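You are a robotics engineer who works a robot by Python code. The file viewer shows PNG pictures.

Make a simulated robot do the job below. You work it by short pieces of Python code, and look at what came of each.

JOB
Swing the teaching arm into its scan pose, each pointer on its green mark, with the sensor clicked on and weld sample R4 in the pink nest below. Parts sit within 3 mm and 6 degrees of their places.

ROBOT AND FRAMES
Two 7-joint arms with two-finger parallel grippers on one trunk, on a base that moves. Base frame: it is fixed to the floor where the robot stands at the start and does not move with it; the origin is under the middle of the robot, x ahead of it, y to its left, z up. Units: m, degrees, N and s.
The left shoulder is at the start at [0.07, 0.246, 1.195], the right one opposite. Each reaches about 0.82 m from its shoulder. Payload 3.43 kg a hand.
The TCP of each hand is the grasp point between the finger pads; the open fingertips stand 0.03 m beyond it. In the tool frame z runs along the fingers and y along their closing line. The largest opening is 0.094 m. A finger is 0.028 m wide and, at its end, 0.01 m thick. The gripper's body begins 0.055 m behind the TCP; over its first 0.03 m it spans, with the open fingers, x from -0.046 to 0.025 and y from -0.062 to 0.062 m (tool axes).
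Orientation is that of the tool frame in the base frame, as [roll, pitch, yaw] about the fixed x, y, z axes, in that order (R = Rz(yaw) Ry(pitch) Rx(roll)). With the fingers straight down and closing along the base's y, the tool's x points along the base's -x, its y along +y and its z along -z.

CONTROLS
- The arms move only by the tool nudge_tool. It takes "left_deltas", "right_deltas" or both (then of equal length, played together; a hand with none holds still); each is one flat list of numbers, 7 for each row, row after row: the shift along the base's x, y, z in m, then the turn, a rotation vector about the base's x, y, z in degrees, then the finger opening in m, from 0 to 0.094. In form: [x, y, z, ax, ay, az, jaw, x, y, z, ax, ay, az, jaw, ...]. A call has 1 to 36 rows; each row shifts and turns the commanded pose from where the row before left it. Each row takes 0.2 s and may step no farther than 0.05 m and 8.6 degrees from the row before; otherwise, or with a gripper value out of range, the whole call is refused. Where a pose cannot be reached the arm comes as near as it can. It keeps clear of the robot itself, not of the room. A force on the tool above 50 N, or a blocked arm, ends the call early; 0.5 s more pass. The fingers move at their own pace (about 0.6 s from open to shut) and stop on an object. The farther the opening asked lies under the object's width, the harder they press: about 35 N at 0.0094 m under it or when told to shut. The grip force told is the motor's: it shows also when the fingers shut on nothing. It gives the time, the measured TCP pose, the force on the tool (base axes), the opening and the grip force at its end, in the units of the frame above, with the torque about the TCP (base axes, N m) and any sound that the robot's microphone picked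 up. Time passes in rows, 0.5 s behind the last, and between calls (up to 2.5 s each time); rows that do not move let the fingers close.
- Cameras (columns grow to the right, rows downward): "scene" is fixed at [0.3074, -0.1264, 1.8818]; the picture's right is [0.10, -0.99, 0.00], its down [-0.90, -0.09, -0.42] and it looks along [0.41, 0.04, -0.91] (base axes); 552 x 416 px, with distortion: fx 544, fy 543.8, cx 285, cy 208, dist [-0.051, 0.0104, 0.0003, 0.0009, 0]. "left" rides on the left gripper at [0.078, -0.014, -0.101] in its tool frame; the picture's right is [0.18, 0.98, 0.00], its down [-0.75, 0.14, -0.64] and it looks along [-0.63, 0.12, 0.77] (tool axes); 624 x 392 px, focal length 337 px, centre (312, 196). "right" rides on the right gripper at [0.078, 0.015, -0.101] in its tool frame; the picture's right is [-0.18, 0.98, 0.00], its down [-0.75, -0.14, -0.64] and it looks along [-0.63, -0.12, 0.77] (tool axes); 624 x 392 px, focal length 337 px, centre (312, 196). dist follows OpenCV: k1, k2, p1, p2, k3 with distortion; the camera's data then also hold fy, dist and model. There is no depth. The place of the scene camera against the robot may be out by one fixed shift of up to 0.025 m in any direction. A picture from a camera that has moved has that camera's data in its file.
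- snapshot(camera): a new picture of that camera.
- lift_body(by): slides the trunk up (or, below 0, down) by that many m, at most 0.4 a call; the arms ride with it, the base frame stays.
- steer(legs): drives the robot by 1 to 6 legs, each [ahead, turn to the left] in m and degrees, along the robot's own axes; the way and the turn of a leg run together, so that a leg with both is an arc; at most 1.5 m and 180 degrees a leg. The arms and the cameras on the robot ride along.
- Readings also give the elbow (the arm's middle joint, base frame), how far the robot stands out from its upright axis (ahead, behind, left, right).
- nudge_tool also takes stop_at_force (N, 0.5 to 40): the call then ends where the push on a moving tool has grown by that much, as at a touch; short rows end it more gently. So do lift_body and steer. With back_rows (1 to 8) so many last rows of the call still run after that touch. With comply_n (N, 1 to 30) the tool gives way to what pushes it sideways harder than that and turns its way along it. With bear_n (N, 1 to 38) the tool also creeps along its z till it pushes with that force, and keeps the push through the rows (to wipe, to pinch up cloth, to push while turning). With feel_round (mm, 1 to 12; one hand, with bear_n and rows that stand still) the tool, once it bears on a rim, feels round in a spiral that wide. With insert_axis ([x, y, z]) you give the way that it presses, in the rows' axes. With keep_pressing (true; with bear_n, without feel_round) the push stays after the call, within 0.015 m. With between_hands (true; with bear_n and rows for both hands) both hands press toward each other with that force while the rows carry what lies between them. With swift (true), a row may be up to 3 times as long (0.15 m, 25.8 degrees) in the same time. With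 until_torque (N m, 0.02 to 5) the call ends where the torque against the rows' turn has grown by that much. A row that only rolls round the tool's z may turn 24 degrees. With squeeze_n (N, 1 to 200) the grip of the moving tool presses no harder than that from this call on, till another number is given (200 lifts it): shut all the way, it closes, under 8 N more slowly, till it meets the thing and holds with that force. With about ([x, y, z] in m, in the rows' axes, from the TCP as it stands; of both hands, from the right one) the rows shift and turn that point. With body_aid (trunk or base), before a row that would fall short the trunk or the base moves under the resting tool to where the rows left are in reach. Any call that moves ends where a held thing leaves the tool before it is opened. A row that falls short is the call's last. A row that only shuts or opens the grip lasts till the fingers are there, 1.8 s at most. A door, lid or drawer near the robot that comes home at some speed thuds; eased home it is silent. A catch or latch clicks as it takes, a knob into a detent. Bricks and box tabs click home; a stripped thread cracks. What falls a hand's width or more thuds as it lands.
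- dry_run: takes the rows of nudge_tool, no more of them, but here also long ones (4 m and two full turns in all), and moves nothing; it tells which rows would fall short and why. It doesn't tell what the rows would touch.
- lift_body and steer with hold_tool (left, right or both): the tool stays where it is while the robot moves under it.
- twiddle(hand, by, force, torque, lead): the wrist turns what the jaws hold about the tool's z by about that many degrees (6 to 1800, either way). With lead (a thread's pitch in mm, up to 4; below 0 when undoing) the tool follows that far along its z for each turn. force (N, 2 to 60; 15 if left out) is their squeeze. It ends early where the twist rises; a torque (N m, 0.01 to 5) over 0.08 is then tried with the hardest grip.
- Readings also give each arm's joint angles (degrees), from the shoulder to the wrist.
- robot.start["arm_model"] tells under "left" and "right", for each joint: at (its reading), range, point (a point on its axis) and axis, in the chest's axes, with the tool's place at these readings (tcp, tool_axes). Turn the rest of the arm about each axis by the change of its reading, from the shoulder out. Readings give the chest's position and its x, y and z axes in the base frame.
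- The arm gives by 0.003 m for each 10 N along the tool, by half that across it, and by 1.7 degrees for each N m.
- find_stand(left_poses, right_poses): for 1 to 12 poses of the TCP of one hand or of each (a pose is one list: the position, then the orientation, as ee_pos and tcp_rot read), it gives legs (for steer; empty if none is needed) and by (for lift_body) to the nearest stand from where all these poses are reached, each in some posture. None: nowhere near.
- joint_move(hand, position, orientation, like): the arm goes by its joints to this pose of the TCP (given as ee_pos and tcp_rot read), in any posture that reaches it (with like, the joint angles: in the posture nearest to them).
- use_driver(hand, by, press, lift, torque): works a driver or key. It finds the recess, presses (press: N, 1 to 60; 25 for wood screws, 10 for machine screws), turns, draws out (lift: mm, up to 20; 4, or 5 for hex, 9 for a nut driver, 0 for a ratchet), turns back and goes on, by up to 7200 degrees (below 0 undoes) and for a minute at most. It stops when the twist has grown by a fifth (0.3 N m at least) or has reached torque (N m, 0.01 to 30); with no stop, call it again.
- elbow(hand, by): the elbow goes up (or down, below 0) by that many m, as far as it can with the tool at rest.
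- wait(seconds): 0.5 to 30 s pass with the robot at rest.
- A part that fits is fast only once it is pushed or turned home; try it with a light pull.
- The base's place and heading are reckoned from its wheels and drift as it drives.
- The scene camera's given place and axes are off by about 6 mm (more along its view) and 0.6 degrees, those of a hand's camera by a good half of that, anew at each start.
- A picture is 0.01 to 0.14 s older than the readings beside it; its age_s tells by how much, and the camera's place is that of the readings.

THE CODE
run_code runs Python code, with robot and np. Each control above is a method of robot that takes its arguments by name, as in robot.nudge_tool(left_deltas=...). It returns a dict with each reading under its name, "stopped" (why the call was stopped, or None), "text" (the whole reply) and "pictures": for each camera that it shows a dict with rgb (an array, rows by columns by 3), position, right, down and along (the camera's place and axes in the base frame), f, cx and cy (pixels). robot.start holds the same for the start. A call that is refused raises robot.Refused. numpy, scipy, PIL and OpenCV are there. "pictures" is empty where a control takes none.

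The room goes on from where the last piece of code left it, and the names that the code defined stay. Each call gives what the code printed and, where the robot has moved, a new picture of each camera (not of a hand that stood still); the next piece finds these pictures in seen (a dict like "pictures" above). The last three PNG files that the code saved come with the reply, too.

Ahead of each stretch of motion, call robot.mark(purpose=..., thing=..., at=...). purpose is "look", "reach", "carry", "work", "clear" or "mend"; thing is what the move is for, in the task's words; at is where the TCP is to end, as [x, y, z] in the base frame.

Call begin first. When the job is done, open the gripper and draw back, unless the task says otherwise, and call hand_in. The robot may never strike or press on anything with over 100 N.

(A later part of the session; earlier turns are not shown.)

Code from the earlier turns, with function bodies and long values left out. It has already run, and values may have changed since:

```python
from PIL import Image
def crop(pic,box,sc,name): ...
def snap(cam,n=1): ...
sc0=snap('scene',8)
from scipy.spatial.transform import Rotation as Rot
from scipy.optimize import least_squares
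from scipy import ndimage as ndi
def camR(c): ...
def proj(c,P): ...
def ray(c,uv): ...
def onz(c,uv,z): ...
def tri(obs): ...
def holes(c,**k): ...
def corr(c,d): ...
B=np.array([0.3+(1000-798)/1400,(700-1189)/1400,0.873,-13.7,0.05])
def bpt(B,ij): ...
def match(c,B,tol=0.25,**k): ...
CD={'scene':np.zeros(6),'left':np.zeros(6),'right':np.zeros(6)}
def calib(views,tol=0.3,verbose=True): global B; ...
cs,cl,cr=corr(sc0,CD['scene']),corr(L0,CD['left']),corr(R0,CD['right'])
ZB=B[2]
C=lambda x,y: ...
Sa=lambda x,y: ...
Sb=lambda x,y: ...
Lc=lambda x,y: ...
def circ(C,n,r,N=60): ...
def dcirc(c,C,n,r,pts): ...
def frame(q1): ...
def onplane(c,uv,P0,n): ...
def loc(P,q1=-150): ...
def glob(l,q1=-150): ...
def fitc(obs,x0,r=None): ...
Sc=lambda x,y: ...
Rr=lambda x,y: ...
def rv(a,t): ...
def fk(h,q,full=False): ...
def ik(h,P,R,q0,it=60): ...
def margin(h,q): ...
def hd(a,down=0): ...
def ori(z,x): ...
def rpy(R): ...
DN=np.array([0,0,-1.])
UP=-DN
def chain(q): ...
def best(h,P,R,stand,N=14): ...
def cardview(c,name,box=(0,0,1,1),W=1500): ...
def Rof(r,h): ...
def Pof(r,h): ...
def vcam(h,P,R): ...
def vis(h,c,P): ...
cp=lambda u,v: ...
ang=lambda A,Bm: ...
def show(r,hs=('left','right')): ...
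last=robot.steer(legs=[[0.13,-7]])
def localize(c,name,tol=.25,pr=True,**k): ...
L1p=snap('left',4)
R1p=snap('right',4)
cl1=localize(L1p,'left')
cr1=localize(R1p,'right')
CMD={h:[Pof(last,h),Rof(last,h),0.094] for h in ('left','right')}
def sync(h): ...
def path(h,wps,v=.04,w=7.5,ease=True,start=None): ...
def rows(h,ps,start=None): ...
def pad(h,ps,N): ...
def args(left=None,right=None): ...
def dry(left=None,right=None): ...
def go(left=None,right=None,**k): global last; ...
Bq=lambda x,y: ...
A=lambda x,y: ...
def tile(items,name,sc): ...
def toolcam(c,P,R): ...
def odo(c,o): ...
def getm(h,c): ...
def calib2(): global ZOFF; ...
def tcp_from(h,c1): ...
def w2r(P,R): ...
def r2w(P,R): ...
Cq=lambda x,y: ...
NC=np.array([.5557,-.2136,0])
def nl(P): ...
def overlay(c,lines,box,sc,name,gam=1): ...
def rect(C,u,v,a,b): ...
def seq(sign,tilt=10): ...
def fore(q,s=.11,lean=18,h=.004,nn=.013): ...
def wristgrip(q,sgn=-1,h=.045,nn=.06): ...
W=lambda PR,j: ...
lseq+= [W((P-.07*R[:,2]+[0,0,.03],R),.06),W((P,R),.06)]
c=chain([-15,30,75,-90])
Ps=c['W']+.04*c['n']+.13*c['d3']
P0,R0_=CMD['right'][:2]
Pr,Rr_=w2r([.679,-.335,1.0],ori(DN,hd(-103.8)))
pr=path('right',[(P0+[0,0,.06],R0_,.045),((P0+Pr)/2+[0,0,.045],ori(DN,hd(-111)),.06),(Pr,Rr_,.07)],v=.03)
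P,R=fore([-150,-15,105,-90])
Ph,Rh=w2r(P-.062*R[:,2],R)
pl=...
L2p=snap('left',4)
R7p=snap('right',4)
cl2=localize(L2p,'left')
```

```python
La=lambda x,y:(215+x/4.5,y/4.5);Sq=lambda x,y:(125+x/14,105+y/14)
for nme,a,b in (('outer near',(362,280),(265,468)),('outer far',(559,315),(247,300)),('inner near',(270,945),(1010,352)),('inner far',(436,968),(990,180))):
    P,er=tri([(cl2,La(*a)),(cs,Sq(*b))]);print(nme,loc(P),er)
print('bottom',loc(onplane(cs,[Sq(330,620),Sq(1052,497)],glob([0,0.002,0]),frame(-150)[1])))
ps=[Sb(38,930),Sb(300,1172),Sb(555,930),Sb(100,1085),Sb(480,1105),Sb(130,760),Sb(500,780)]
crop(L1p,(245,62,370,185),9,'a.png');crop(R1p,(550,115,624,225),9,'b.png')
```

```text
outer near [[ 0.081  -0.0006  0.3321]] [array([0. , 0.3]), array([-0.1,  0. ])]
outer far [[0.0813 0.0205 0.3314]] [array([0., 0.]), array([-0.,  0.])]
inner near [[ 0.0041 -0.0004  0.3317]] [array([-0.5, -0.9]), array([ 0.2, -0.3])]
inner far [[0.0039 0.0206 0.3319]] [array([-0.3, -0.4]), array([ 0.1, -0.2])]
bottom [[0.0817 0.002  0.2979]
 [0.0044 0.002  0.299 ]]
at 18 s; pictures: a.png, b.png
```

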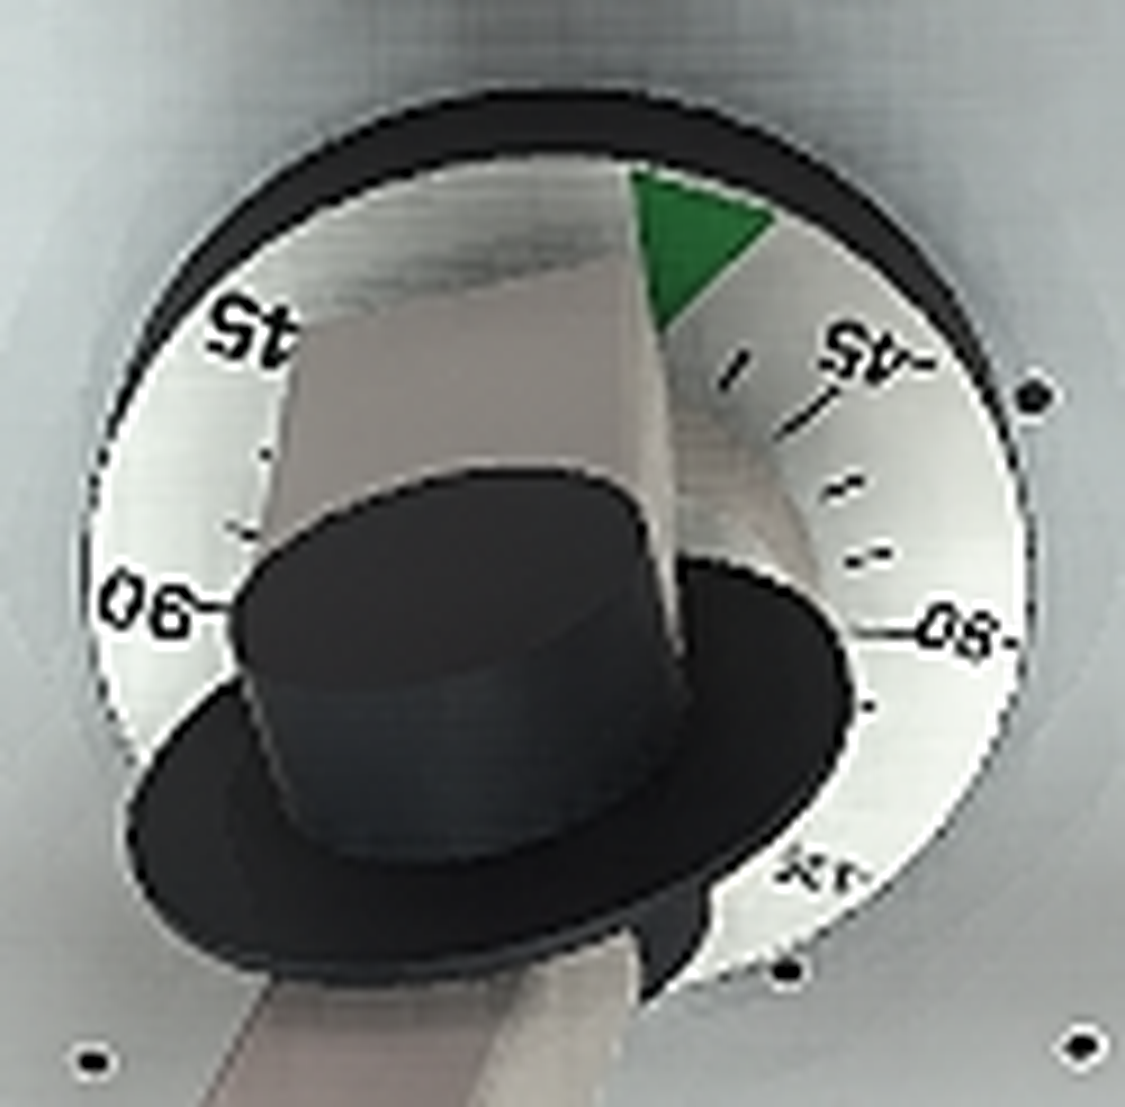

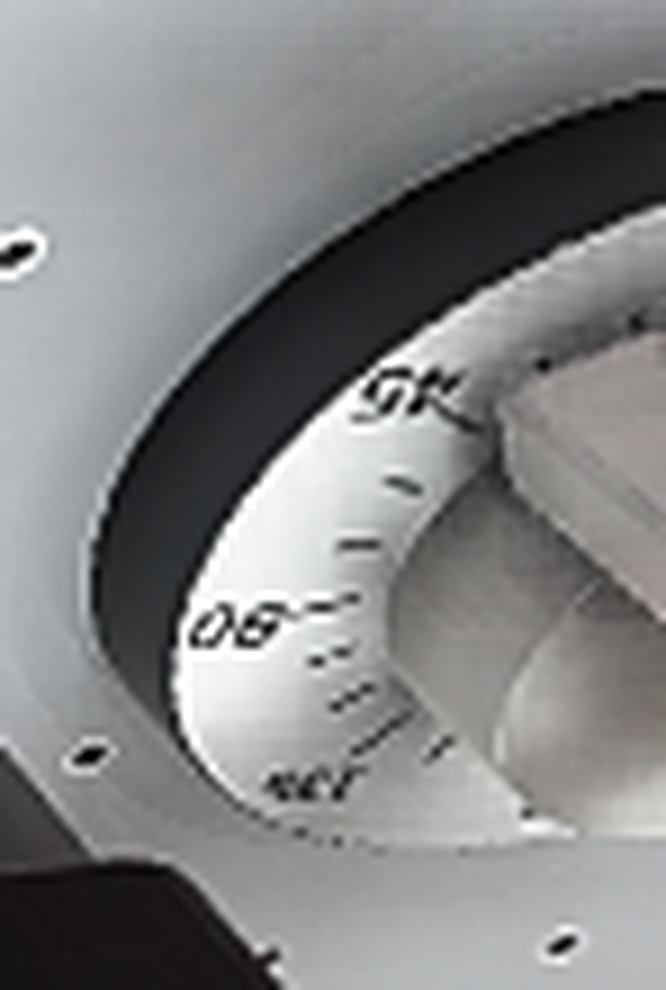

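```python
a1=lambda x,y:(245+x/9,62+y/9);b1=lambda x,y:(550+x/9,115+y/9)
obs=[(cl1,[a1(560,156),a1(300,245),a1(150,395),a1(92,560),a1(115,700),a1(780,212),a1(950,365),a1(1027,560),a1(985,765),a1(850,910)]),
(cr1,[b1(666,207),b1(450,310),b1(270,460),b1(175,660),b1(230,795),b1(400,850),b1(600,843)]),
(cl,[Lc(540,207),Lc(260,280),Lc(900,325),Lc(1030,570),Lc(900,805),Lc(750,860)]),(cl2,[La(350,326),La(260,330),La(190,370),La(125,460)]),(cs,ps)]
bot=[(cl1,[a1(560,88),a1(300,180),a1(800,150)]),(cr1,[b1(666,88),b1(400,190),b1(200,370),b1(90,590)]),(cl,[Lc(560,112),Lc(330,165),Lc(800,175),Lc(980,340)])]
s=least_squares(lambda x:np.concatenate([dcirc(c,x[:3],UP,x[3],p) for c,p in obs]+[dcirc(c,np.r_[x[:2],ZB],UP,x[3],p) for c,p in bot]),[.739,.031,.894,.063],loss='soft_l1',f_scale=.4,x_scale=.01);print(s.x,s.fun.round(1))
BASE=s.x[:3].copy();a=np.radians(B[3]);d=BASE[:2]-B[:2];print('board coords',d@[np.cos(a),np.sin(a)],d@[-np.sin(a),np.cos(a)])
g=onz(cl1,[a1(630,170),a1(778,213),a1(662,338)],BASE[2]);print(g,np.degrees(np.arctan2(*((g[0]+g[1])/2-BASE)[[1,0]])),np.degrees(np.arctan2(*(g[2]-BASE)[[1,0]])))
print('nest centre in arm frame',loc(NC+[0,0,ZB],-15))
for nme,a,b in (('outer near',(362,280),(265,468)),('outer far',(559,315),(247,300)),('inner near',(270,945),(1010,352)),('inner far',(436,968),(990,180))):
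    P,er=tri([(cl2,La(*a)),(cs,Sq(*b))]);print(nme,loc(P))
Pt,Rt=tcp_from('left',cl2);print('true',Pt,'model',r2w(*CMD['left'][:2])[0],loc(Pt))
```

```text
[0.7399 0.0314 0.8937 0.0634] [ 0.   2.   1.6  0.3  0.5  0.6  1.4  0.4 -0.1  0.2  0.3 -0.3 -0.6 -0.1 -0.  -0.2 -2.  -0.1 -0.4 -1.   0.2 -0.4 -0.5 -0.7 -0.7  0.1 -0.2 -0.  -0.4  0.3  0.8
 -1.1  0.3  0.5 -0.4  1.4 -0.5 -0.2 -1.   0.4 -0.6 -0.4 -0.5  0.5  1.7]
board coords 0.19003989354395695 0.4452190382294189
[[0.6778 0.0366 0.8937]
 [0.6821 0.0551 0.8937]
 [0.6991 0.0421 0.8937]] 166.43648796278475 165.31196214659968
nest centre in arm frame [[0.3034 0.0435 0.    ]]
outer near [[ 0.081  -0.0013  0.3321]]
outer far [[0.0813 0.0199 0.3314]]
inner near [[ 0.0042 -0.0011  0.3317]]
inner far [[0.004  0.0199 0.3319]]
true [0.7422 0.0688 1.2511] model [0.7422 0.0674 1.2524] [[0.0353 0.0127 0.3792]]
at 18 s; pictures: none, as the robot has not moved
```

```python
sk=onplane(cs,[Sa(118,183),Sa(578,110),Sa(590,372),Sa(130,440)],[0,0,1.28],UP)
for z in (1.27,1.28,1.29): print(z,loc(onz(cs,[Sa(118,183),Sa(578,110),Sa(590,372),Sa(130,440)],z)).round(4).tolist())
OFF={'left':np.array([0,.0014,-.0013]),'right':np.zeros(3)}
def W(h,PR,j): P,R=w2r(PR[0]-OFF[h],PR[1]);return (P,R,j)
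FG=lambda q:fore(q,nn=.0095,h=.008)
g=W('left',FG([-150,-15,105,-90]),.05)
go(left=path('left',[g],v=.025)+[g,(g[0],g[1],0.)])
print(last['left_elbow'])
```

```text
1.27 [[0.1689, 0.06, 0.3981], [0.1168, 0.0601, 0.3981], [0.117, 0.0234, 0.3981], [0.168, 0.0242, 0.3981]]
1.28 [[0.1654, 0.0516, 0.4081], [0.1141, 0.0516, 0.4081], [0.1144, 0.0156, 0.4081], [0.1645, 0.0163, 0.4081]]
1.29 [[0.1619, 0.0432, 0.4181], [0.1115, 0.0432, 0.4181], [0.1118, 0.0078, 0.4181], [0.161, 0.0085, 0.4181]]
left err [ 0.0001  0.0001 -0.0008] [-0.22  0.04  0.09]
t 20.3 stopped None base [0.1339, -0.0096, -7.2] chest [0.1295, -0.0077, 1.1963]
left [0.7333, 0.08, 1.1979] [-179.9, -17.8, 106.0] F [1.3, 0.1, 1.2] T [-0.04, -0.01, 0.1] w 0.0255 35.4 q [127.3, 8.4, 49.8, 53.1, -3.8, -132.2, 11.4]
["left joints allow a turn about the tool's z of: [210.0, -190.0]"]
[0.4712, 0.2147, 1.3587]
at 20 s; pictures: scene, left
```

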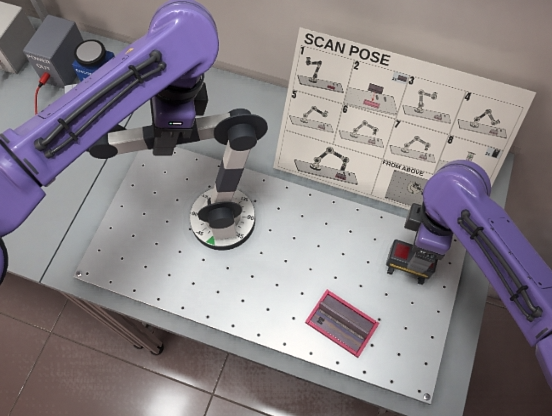

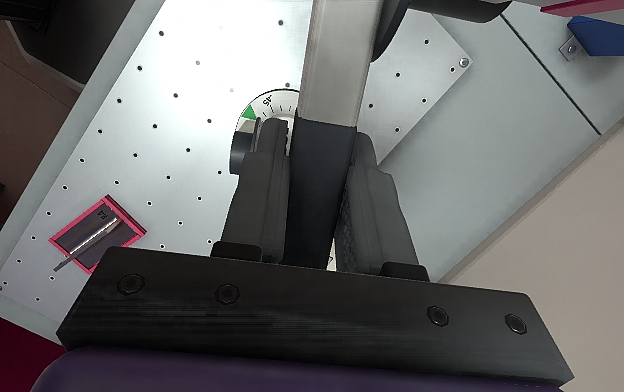

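```python
def ease(N):
    sp=np.ones(N);sp[[0,-1]]=.35;sp[[1,-2]]=.7;return np.cumsum(sp)/sp.sum()
pl=[W('left',FG([-150+135*f,-15,105,-90]),0.) for f in ease(24)]
robot.mark(purpose='work',thing='teaching arm',at=pl[-1][0].tolist())
go(left=pl,until_torque=3.0)
print(last['left_elbow'])
```

```text
left err [-0.0006  0.0007 -0.0002] [-0.18 -0.12  0.02]
t 25.5 stopped None base [0.1338, -0.0096, -7.2] chest [0.1305, -0.0078, 1.1957]
left [0.704, -0.0148, 1.1985] [-179.8, -18.1, -119.1] F [-2.7, -0.4, -0.5] T [0.03, -0.06, -0.12] w 0.0255 35.3 q [140.7, -1.8, 21.1, 61.3, 36.6, -98.9, 115.3]
["left joints allow a turn about the tool's z of: [360.0, -60.0]", 'heard: click, click, click, click']
[0.4316, 0.184, 1.4046]
at 26 s; pictures: scene, left
```

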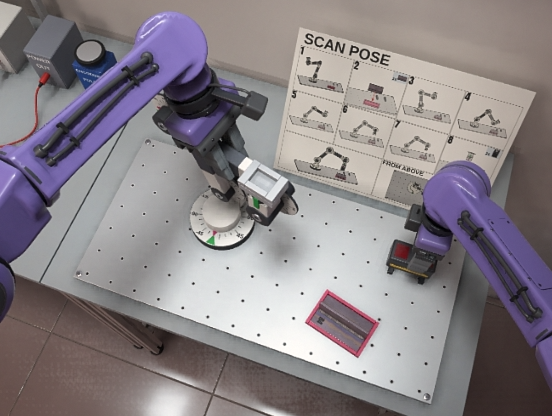

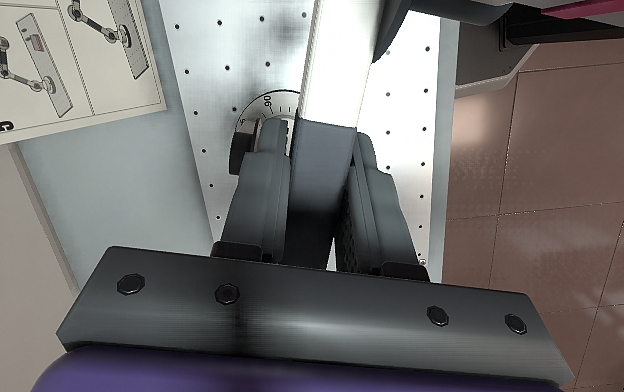

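```python
sc1=snap('scene',6);cs1=corr(sc1,CD['scene'])
crop(sc1,(180,140,310,260),10,'a.png')
def box(C,u,v,w,a,b,c):
    V=np.array([C+i*a*u+j*b*v+k*c*w for i in(-1,1) for j in(-1,1) for k in(-1,1)])
    return [V[[0,1,3,2,0]],V[[4,5,7,6,4]],V[[0,4]],V[[1,5]],V[[2,6]],V[[3,7]]]
NS=.0435;HSK=.08
def model(q,roll=0):
    c=chain(q);n=c['n'];t3=np.cross(n,c['d3']);u=rv(c['d3'],roll)@t3;v=np.cross(c['d3'],u)
    Ls=[circ(c['O']-.028*n,n,.04),circ(c['E']-.002*n,n,.04),circ(c['W']+.024*n,n,.04),circ(BASE,UP,.0634)]
    Ls+=box(c['E']+.1*c['d2']+.0095*n,c['d2'],n,np.cross(n,c['d2']),.039,.011,.015)
    Ls+=[(rect(c['W']+NS*n+HSK*c['d3'],u,v,.026,.018),'yellow')]
    return Ls
overlay(cs1,model([-15,-15,105,-90]),(180,140,310,260),10,'b.png')
```

```text
at 26 s; pictures: a.png, b.png
```

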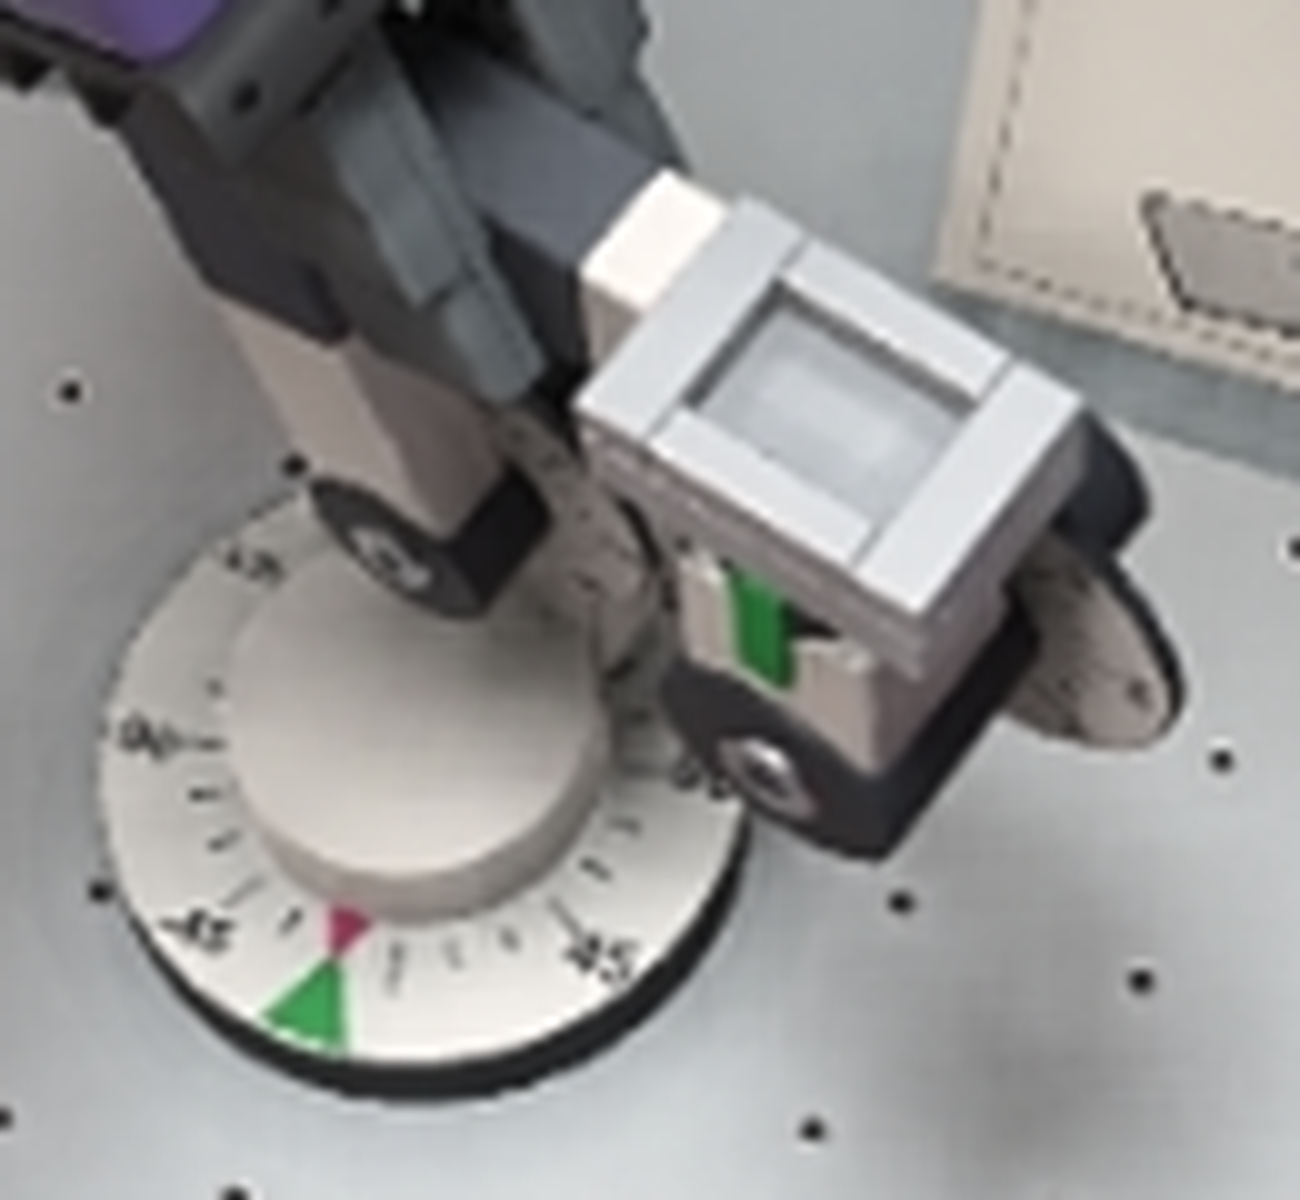

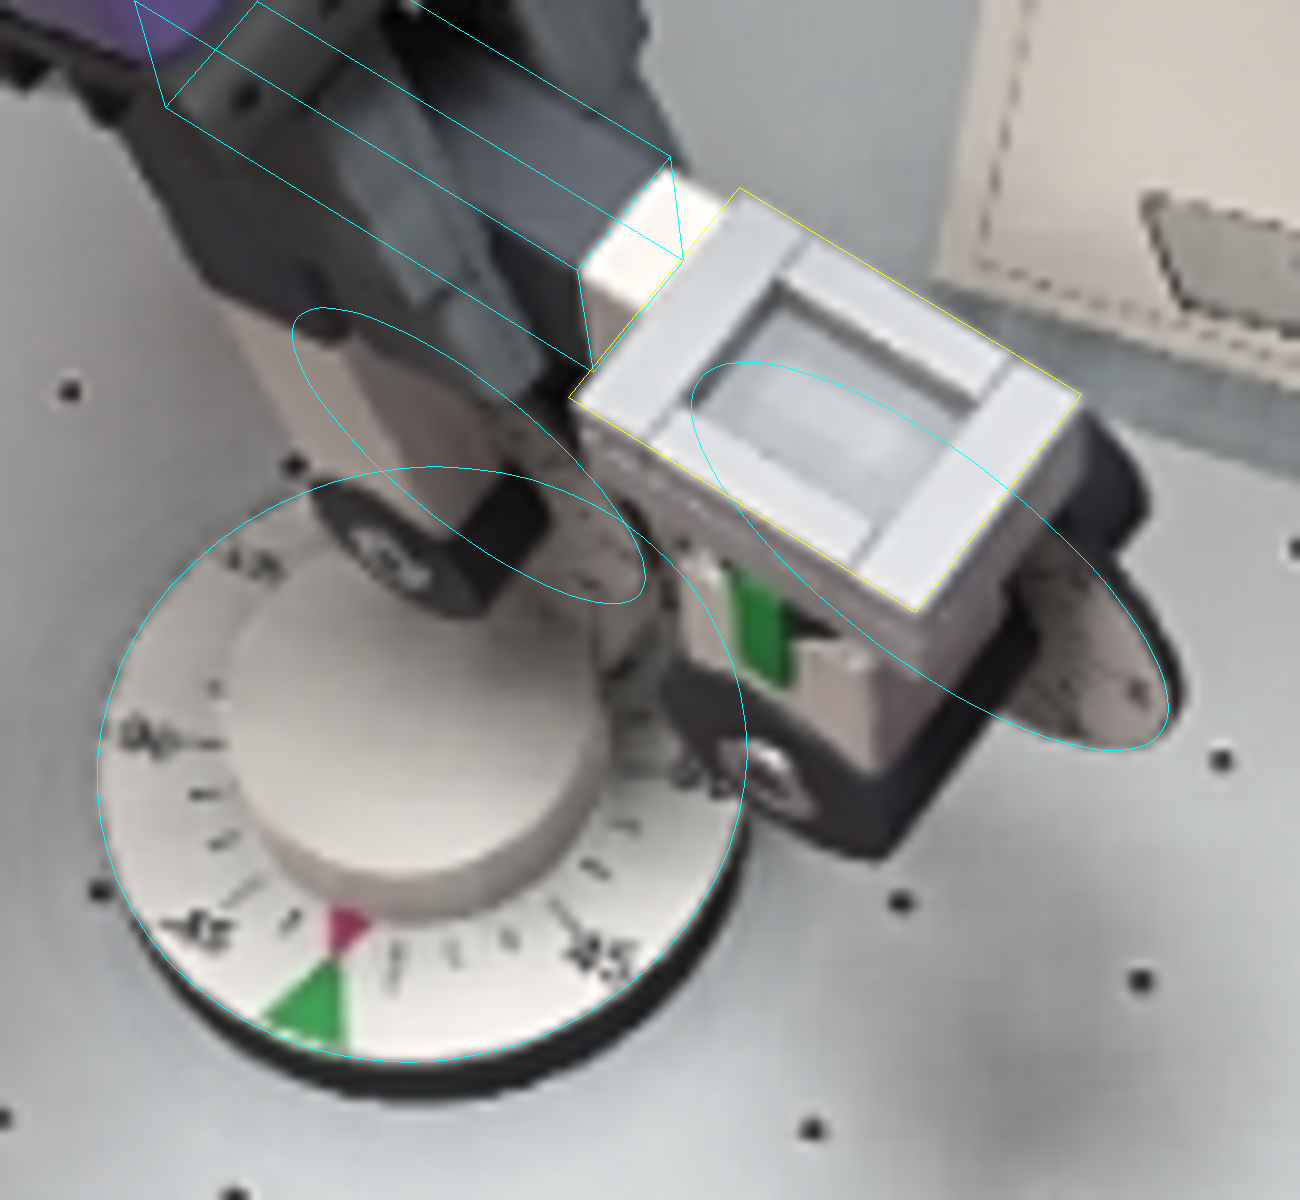

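```python
fs=ease(16)
pl=[W('left',FG([-15,-15+45*min(1,f*1.08),105-30*f,-90]),0.) for f in fs]
dry(left=pl)
robot.mark(purpose='work',thing='teaching arm',at=pl[-1][0].tolist())
go(left=pl+[pl[-1]]*2)
sc2=snap('scene',6);cs2=corr(sc2,CD['scene'])
overlay(cs2,model([-15,30,75,-90]),(270,230,430,370),8,'a.png')
```

```text
dry 16 0 every row is in reach
left err [ 0.0089  0.0127 -0.0054] [ 1.4  -0.77  0.46]
t 29.9 stopped None base [0.1339, -0.0095, -7.2] chest [0.1355, -0.0031, 1.1945]
left [0.6332, -0.1472, 1.1426] [-180.0, -1.4, -118.6] F [12.8, 21.2, -3.8] T [0.51, -0.32, 0.0] w 0.0207 35.5 q [134.5, -11.9, 47.1, 62.4, 2.9, -92.5, 144.4]
["left joints allow a turn about the tool's z of: [360.0, -30.0]", 'heard: click, click']
at 30 s; pictures: scene, right, left, a.png
```

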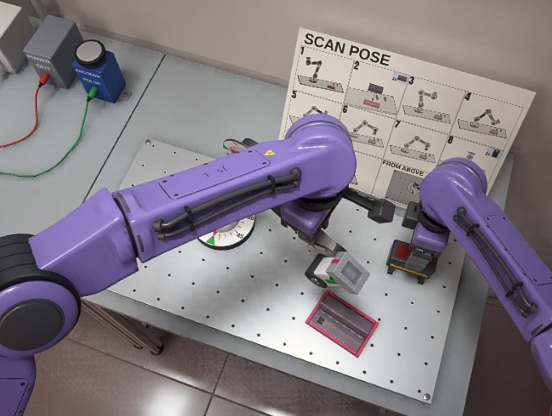

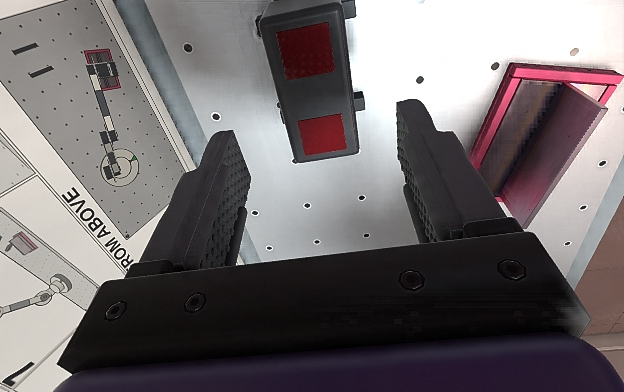

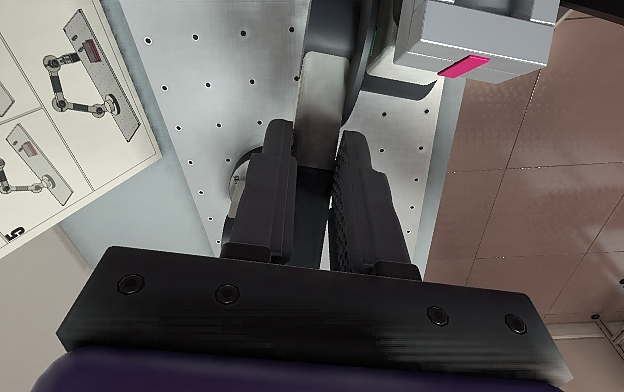

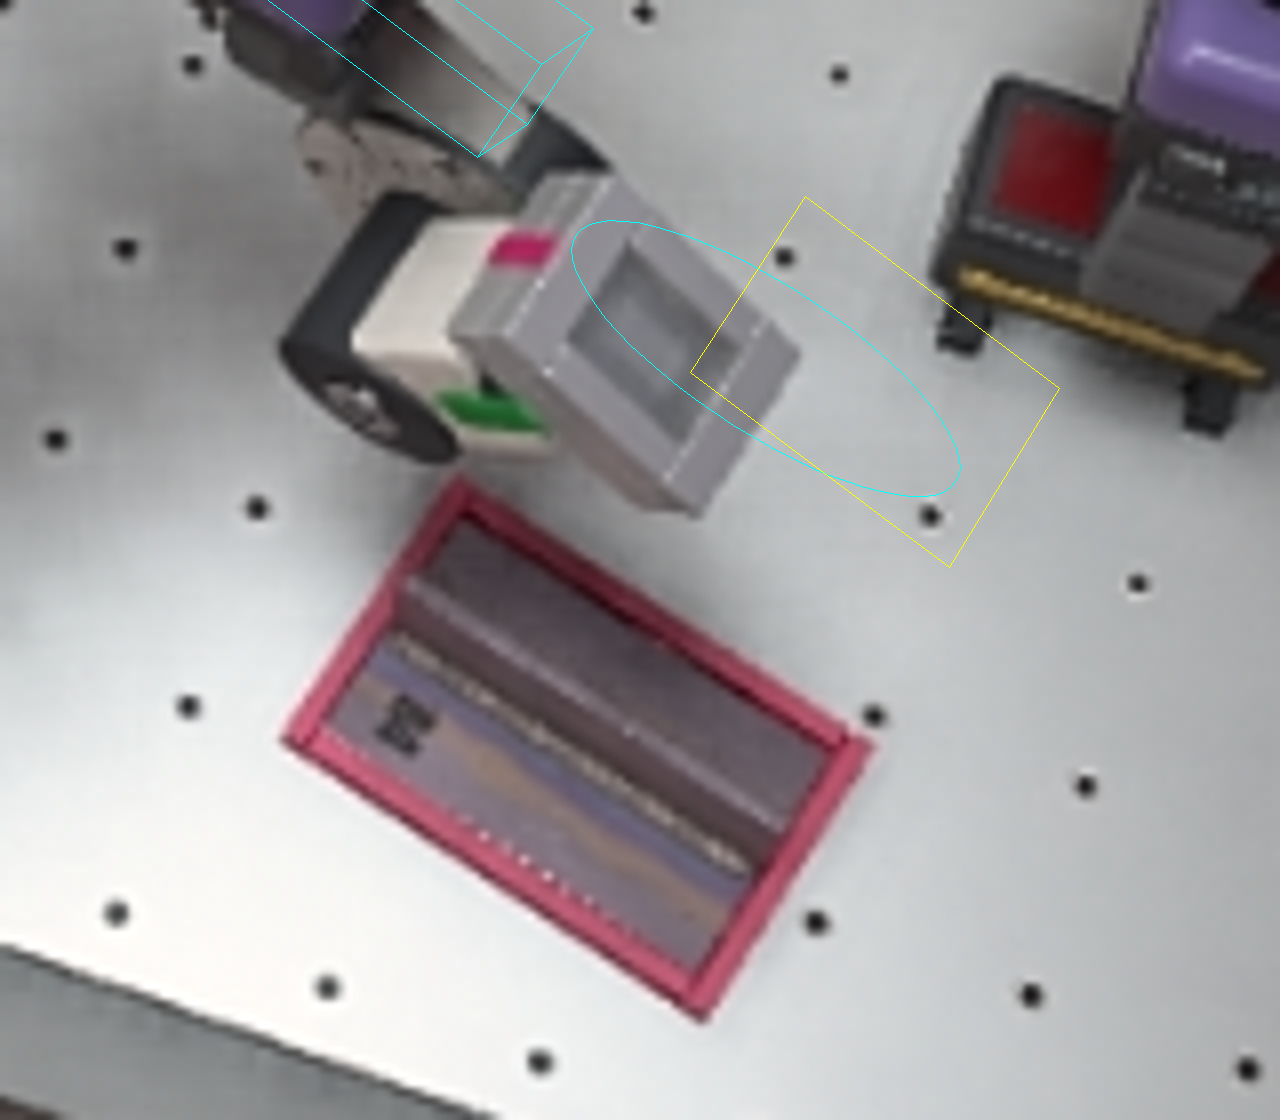

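```python
Sq=lambda x,y:(270+x/8,230+y/8)
def sockpts(q,roll=0,a=.0255,b=.0175):
    c=chain(q);n=c['n'];t3=np.cross(n,c['d3']);t3*=np.sign(t3@c['e']+1e-9) if c['d3'][2]>0 else -np.sign(t3@c['e']+1e-9)
    C=c['W']+NS*n+HSK*c['d3'];u=rv(c['d3'],roll)@t3;v=rv(c['d3'],roll)@n
    return np.array([C-a*u-b*v,C+a*u-b*v,C+a*u+b*v,C-a*u+b*v])
px=np.array([Sq(612,178),Sq(803,355),Sq(698,517),Sq(505,342)])
def res(x):
    q=[-15,x[0],x[1],-90];c=chain(q)
    return np.r_[(proj(cs2,sockpts(q))-px).ravel(),proj(cs2,c['W']+.0615*c['n'])[0]-Sq(362,412)]
s=least_squares(res,[25,105]);print(s.x,s.fun.round(1));qn=[-15,*s.x,-90]
L3p=snap('left',4);cl3=localize(L3p,'left');Pt,Rt=tcp_from('left',cl3);c=chain(qn);up=np.cross(c['n'],c['d2']);up*=np.sign(up[2])
print('tcp on forearm s,h,n',(Pt-c['E'])@c['d2'],(Pt-c['E'])@up,(Pt-c['E'])@c['n'])
overlay(cs2,model(qn),(200,120,430,370),5,'a.png');overlay(cl3,model(qn),(190,0,600,290),3.5,'b.png',.7)
```

```text
[ 20.1694 101.637 ] [-0.6 -0.1 -0.2  0.7  0.   0.5 -0.8 -0.5  0.9  0.4]
left 20 rms 0.07 dpos [0.0043 0.0017 0.0007] drot [-0.07  0.03  0.31]
tcp on forearm s,h,n 0.12892561690127052 0.030581538724259012 0.00825417972612796
at 30 s; pictures: a.png, b.png
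```

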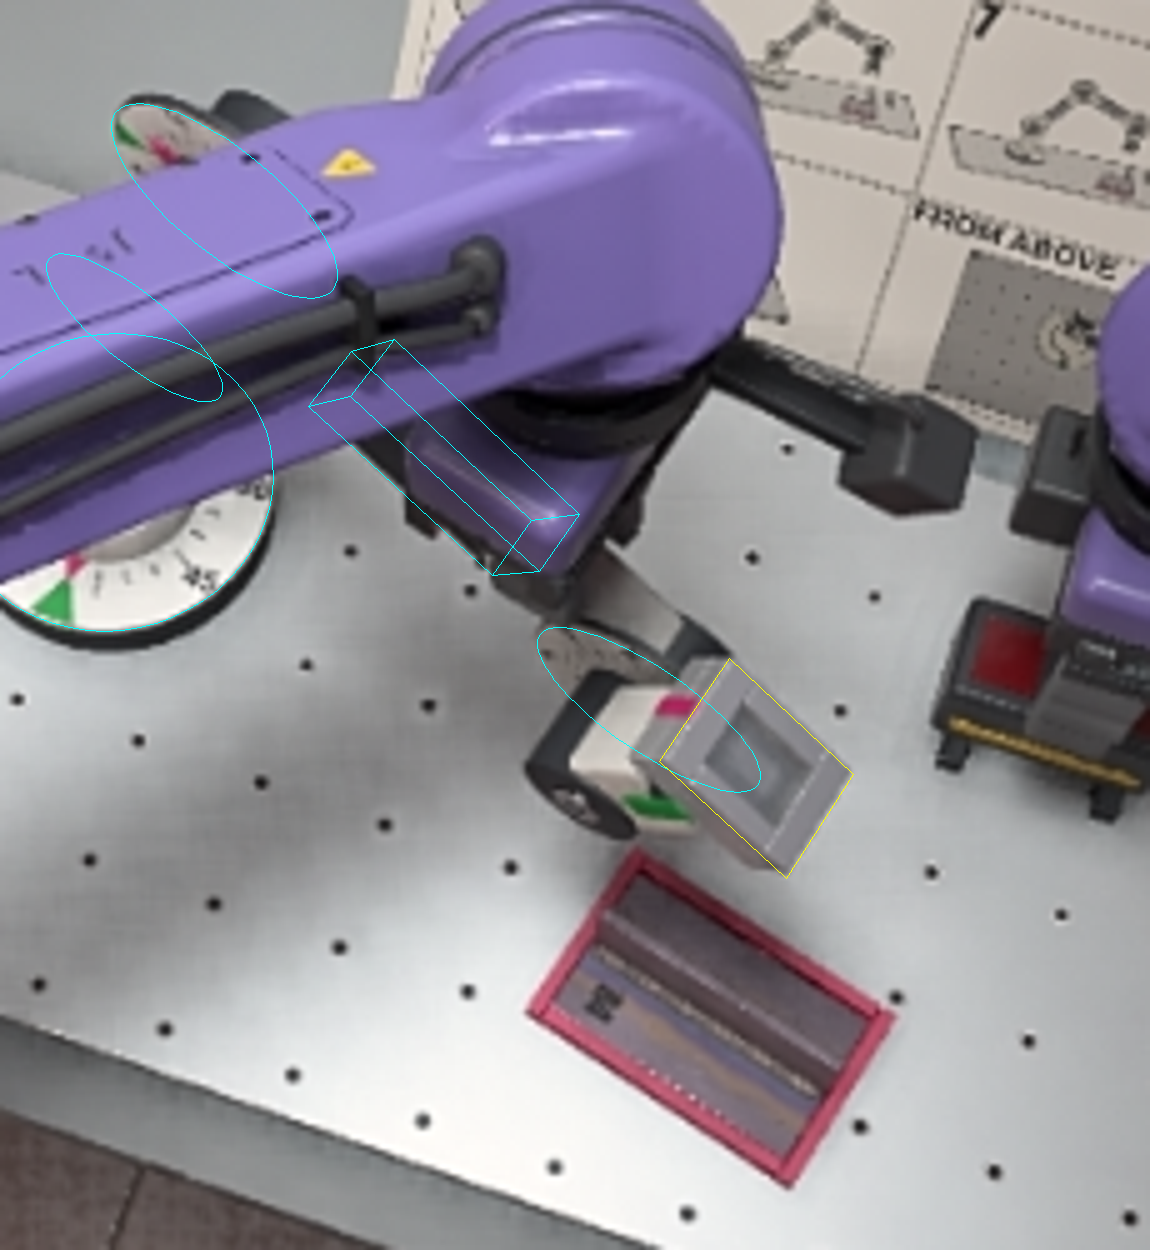

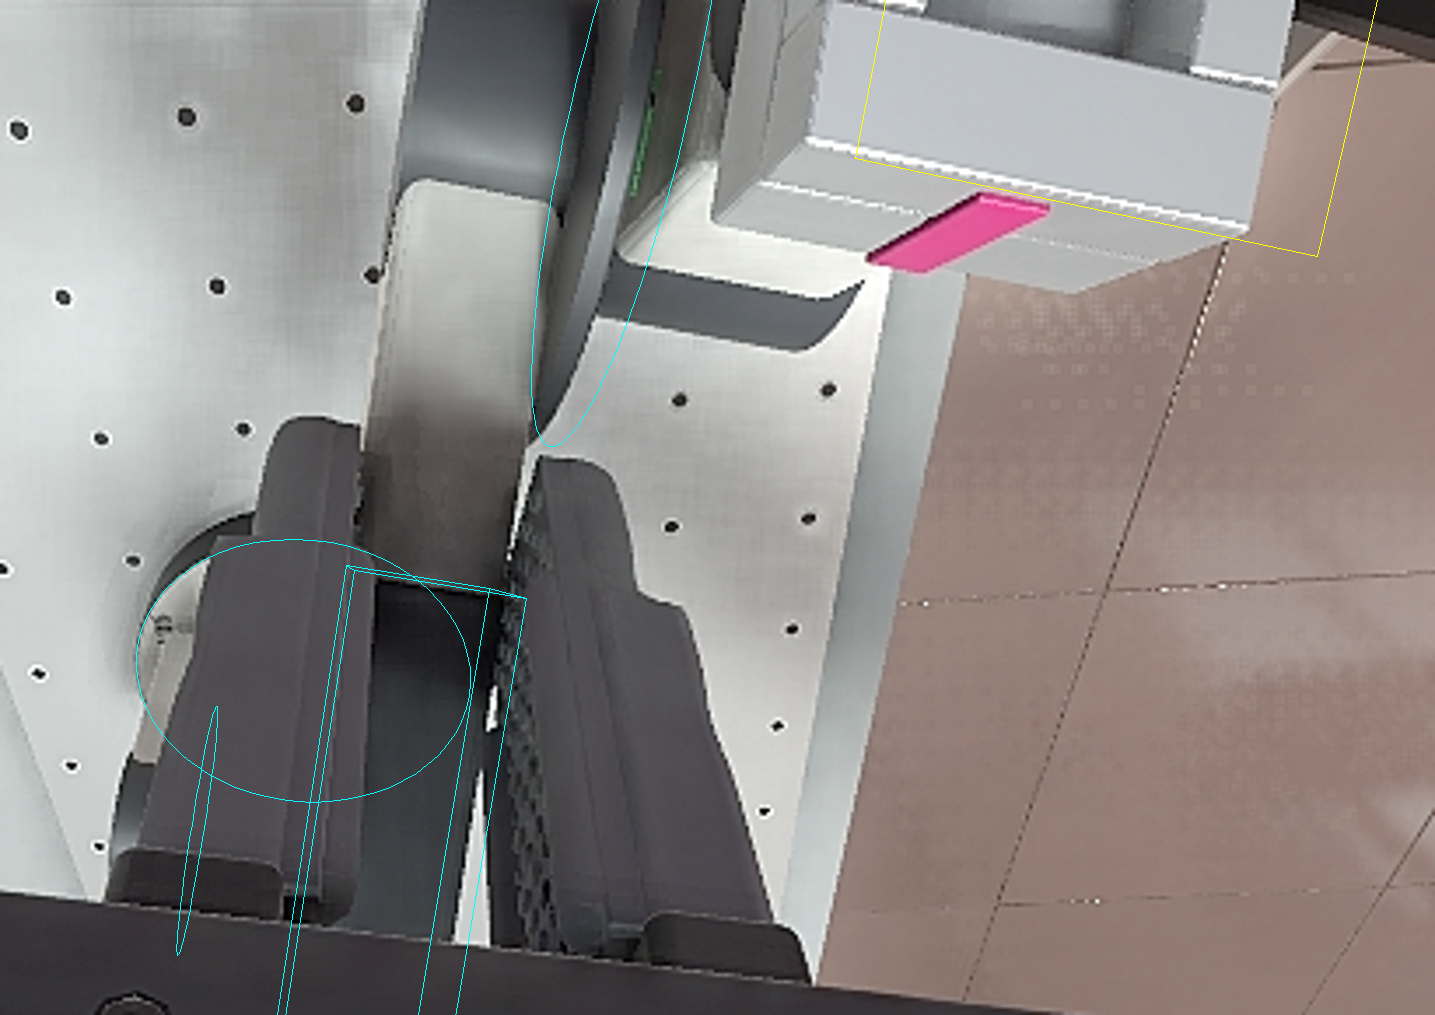

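```python
def ride(PR,q0,q1,link):
    """carry a pose that is fixed to link 2 (forearm) or 3 (wrist link) from q0 to q1"""
    def T(q):
        c=chain(q);d=c['d%d'%link];return (c['E'] if link==2 else c['W']),np.c_[d,c['n'],np.cross(d,c['n'])]
    (p0,A0),(p1,A1)=T(q0),T(q1);M=A1@A0.T;return p1+M@(PR[0]-p0),M@PR[1]
now=r2w(Pof(last,'left'),Rof(last,'left'));dfl=CMD['left'][0]-Pof(last,'left');print(now[0]-Pt,dfl)
q1=[-15,30.6,103.5,-90];pl=[];Rc=CMD['left'][1];N=7
for f in ease(N):
    P,R=w2r(*ride(now,qn,np.array(qn)*(1-f)+f*np.array(q1),2))
    Rd=Rot.from_rotvec(Rot.from_matrix(Rc@Rof(last,'left').T).as_rotvec()*(1-f)).as_matrix()
    pl.append((P+dfl*max(0,1-f*1.5),Rd@R,0.))
dry(left=pl)
robot.mark(purpose='mend',thing='teaching arm',at=pl[-1][0].tolist())
go(left=pl+[pl[-1]]*2)
sc3=snap('scene',6);cs3=corr(sc3,CD['scene'])
overlay(cs3,model([-15,30,105,-90]),(240,130,400,340),6,'a.png')
```

```text
[-0.0003 -0.0027  0.0011] [-0.0089 -0.0127  0.0054]
dry 7 0 every row is in reach
left err [-0.0009  0.0006  0.0037] [-0.26  0.14 -0.11]
t 32.4 stopped None base [0.1339, -0.0095, -7.2] chest [0.1301, -0.0084, 1.1944]
left [0.6204, -0.168, 1.1028] [-179.9, 10.6, -118.7] F [-0.3, -0.2, 5.7] T [-0.09, 0.28, -0.14] w 0.0209 34.9 q [127.3, -17.7, 52.7, 58.4, -10.8, -99.3, 156.5]
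["left joints allow a turn about the tool's z of: [360.0, -10.0]", 'heard: click']
at 32 s; pictures: scene, right, left, a.png
```

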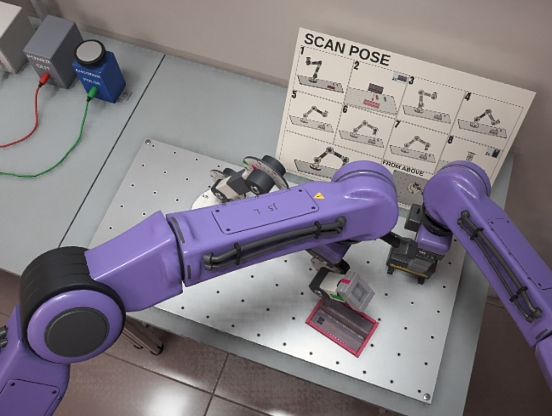

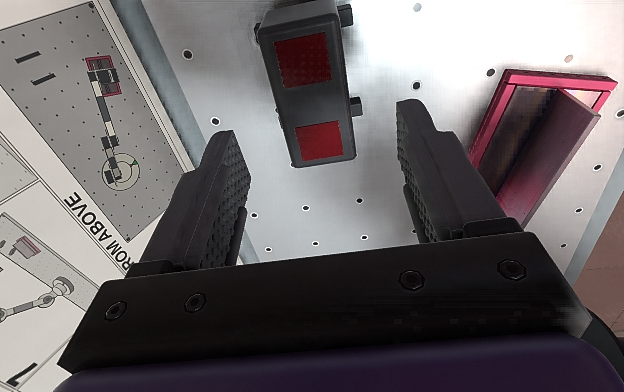

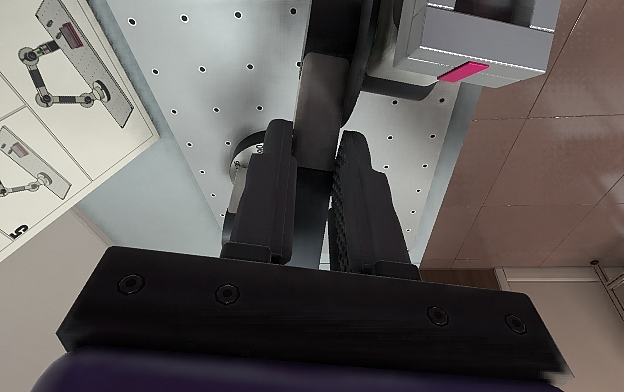

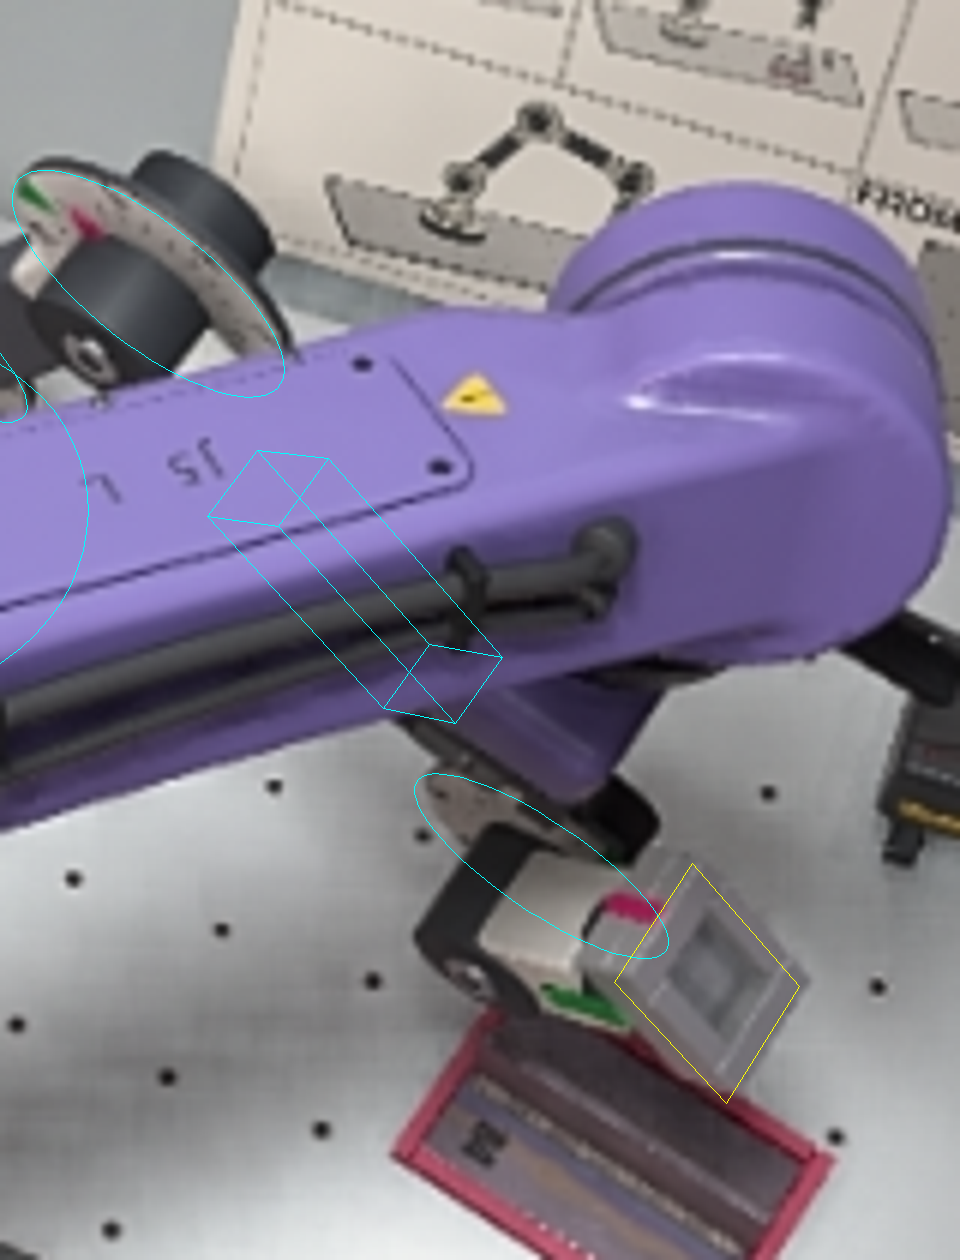

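```python
print(last['right_contact_force'])
R8p=snap('right',4);cr8=localize(R8p,'right',amax=250)
def blobs(c,box,test):
    a=c['rgb'].astype(float);m=np.zeros(a.shape[:2],bool);x0,y0,x1,y1=box;m[y0:y1,x0:x1]=test(a[y0:y1,x0:x1]);lab,n=ndi.label(m)
    return [np.argwhere(lab==i+1)[:,::-1]+.5 for i in range(n) if (lab==i+1).sum()>40]
red=lambda a:(a[...,0]-a[...,1]>28)&(a[...,0]>1.5*a[...,1])
for z in (.932,.935,.938):
    out=[]
    for c,b in ((cr8,(260,15,360,175)),(cr1,(310,205,380,235)),(cs,(385,235,440,275))):
        cen=[]
        for p in blobs(c,b,red):
            P=onz(c,p,z);w=np.linalg.norm(P-c['position'],axis=1)**3*((P-c['position'])@c['along']/np.linalg.norm(P-c['position'],axis=1))**3;cen.append((P*w[:,None]).sum(0)/w.sum())
        cen=np.array(sorted(cen,key=lambda p:p[1]));d=cen[0]-cen[1];out.append((cen.mean(0)[:2].round(4).tolist(),round(np.linalg.norm(d),4),round(np.degrees(np.arctan2(d[1],d[0])),1)))
    print(z,out)
crop(R8p,(235,0,385,185),6,'a.png');Image.fromarray((255*(np.array(Image.open('a.png'))/255.)**.55).astype(np.uint8)).save('a.png')
crop(sc3,(305,255,380,320),16,'b.png')
```

```text
[0.8, -0.1, 0.4]
right 15 rms 0.54 dpos [0.0041 0.0024 0.0006] drot [ 0.06 -0.1   0.19]
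0.932 [([0.6796, -0.3372], np.float64(0.0472), np.float64(-103.9)), ([0.6771, -0.3346], np.float64(0.0473), np.float64(-104.4)), ([0.6792, -0.3345], np.float64(0.0476), np.float64(-103.9))]
0.935 [([0.679, -0.3385], np.float64(0.0464), np.float64(-103.9)), ([0.6741, -0.3341], np.float64(0.0469), np.float64(-104.4)), ([0.6781, -0.3338], np.float64(0.0475), np.float64(-103.9))]
0.938 [([0.6784, -0.3398], np.float64(0.0455), np.float64(-103.9)), ([0.6712, -0.3335], np.float64(0.0464), np.float64(-104.4)), ([0.6769, -0.3332], np.float64(0.0473), np.float64(-103.9))]
at 32 s; pictures: a.png, b.png
```

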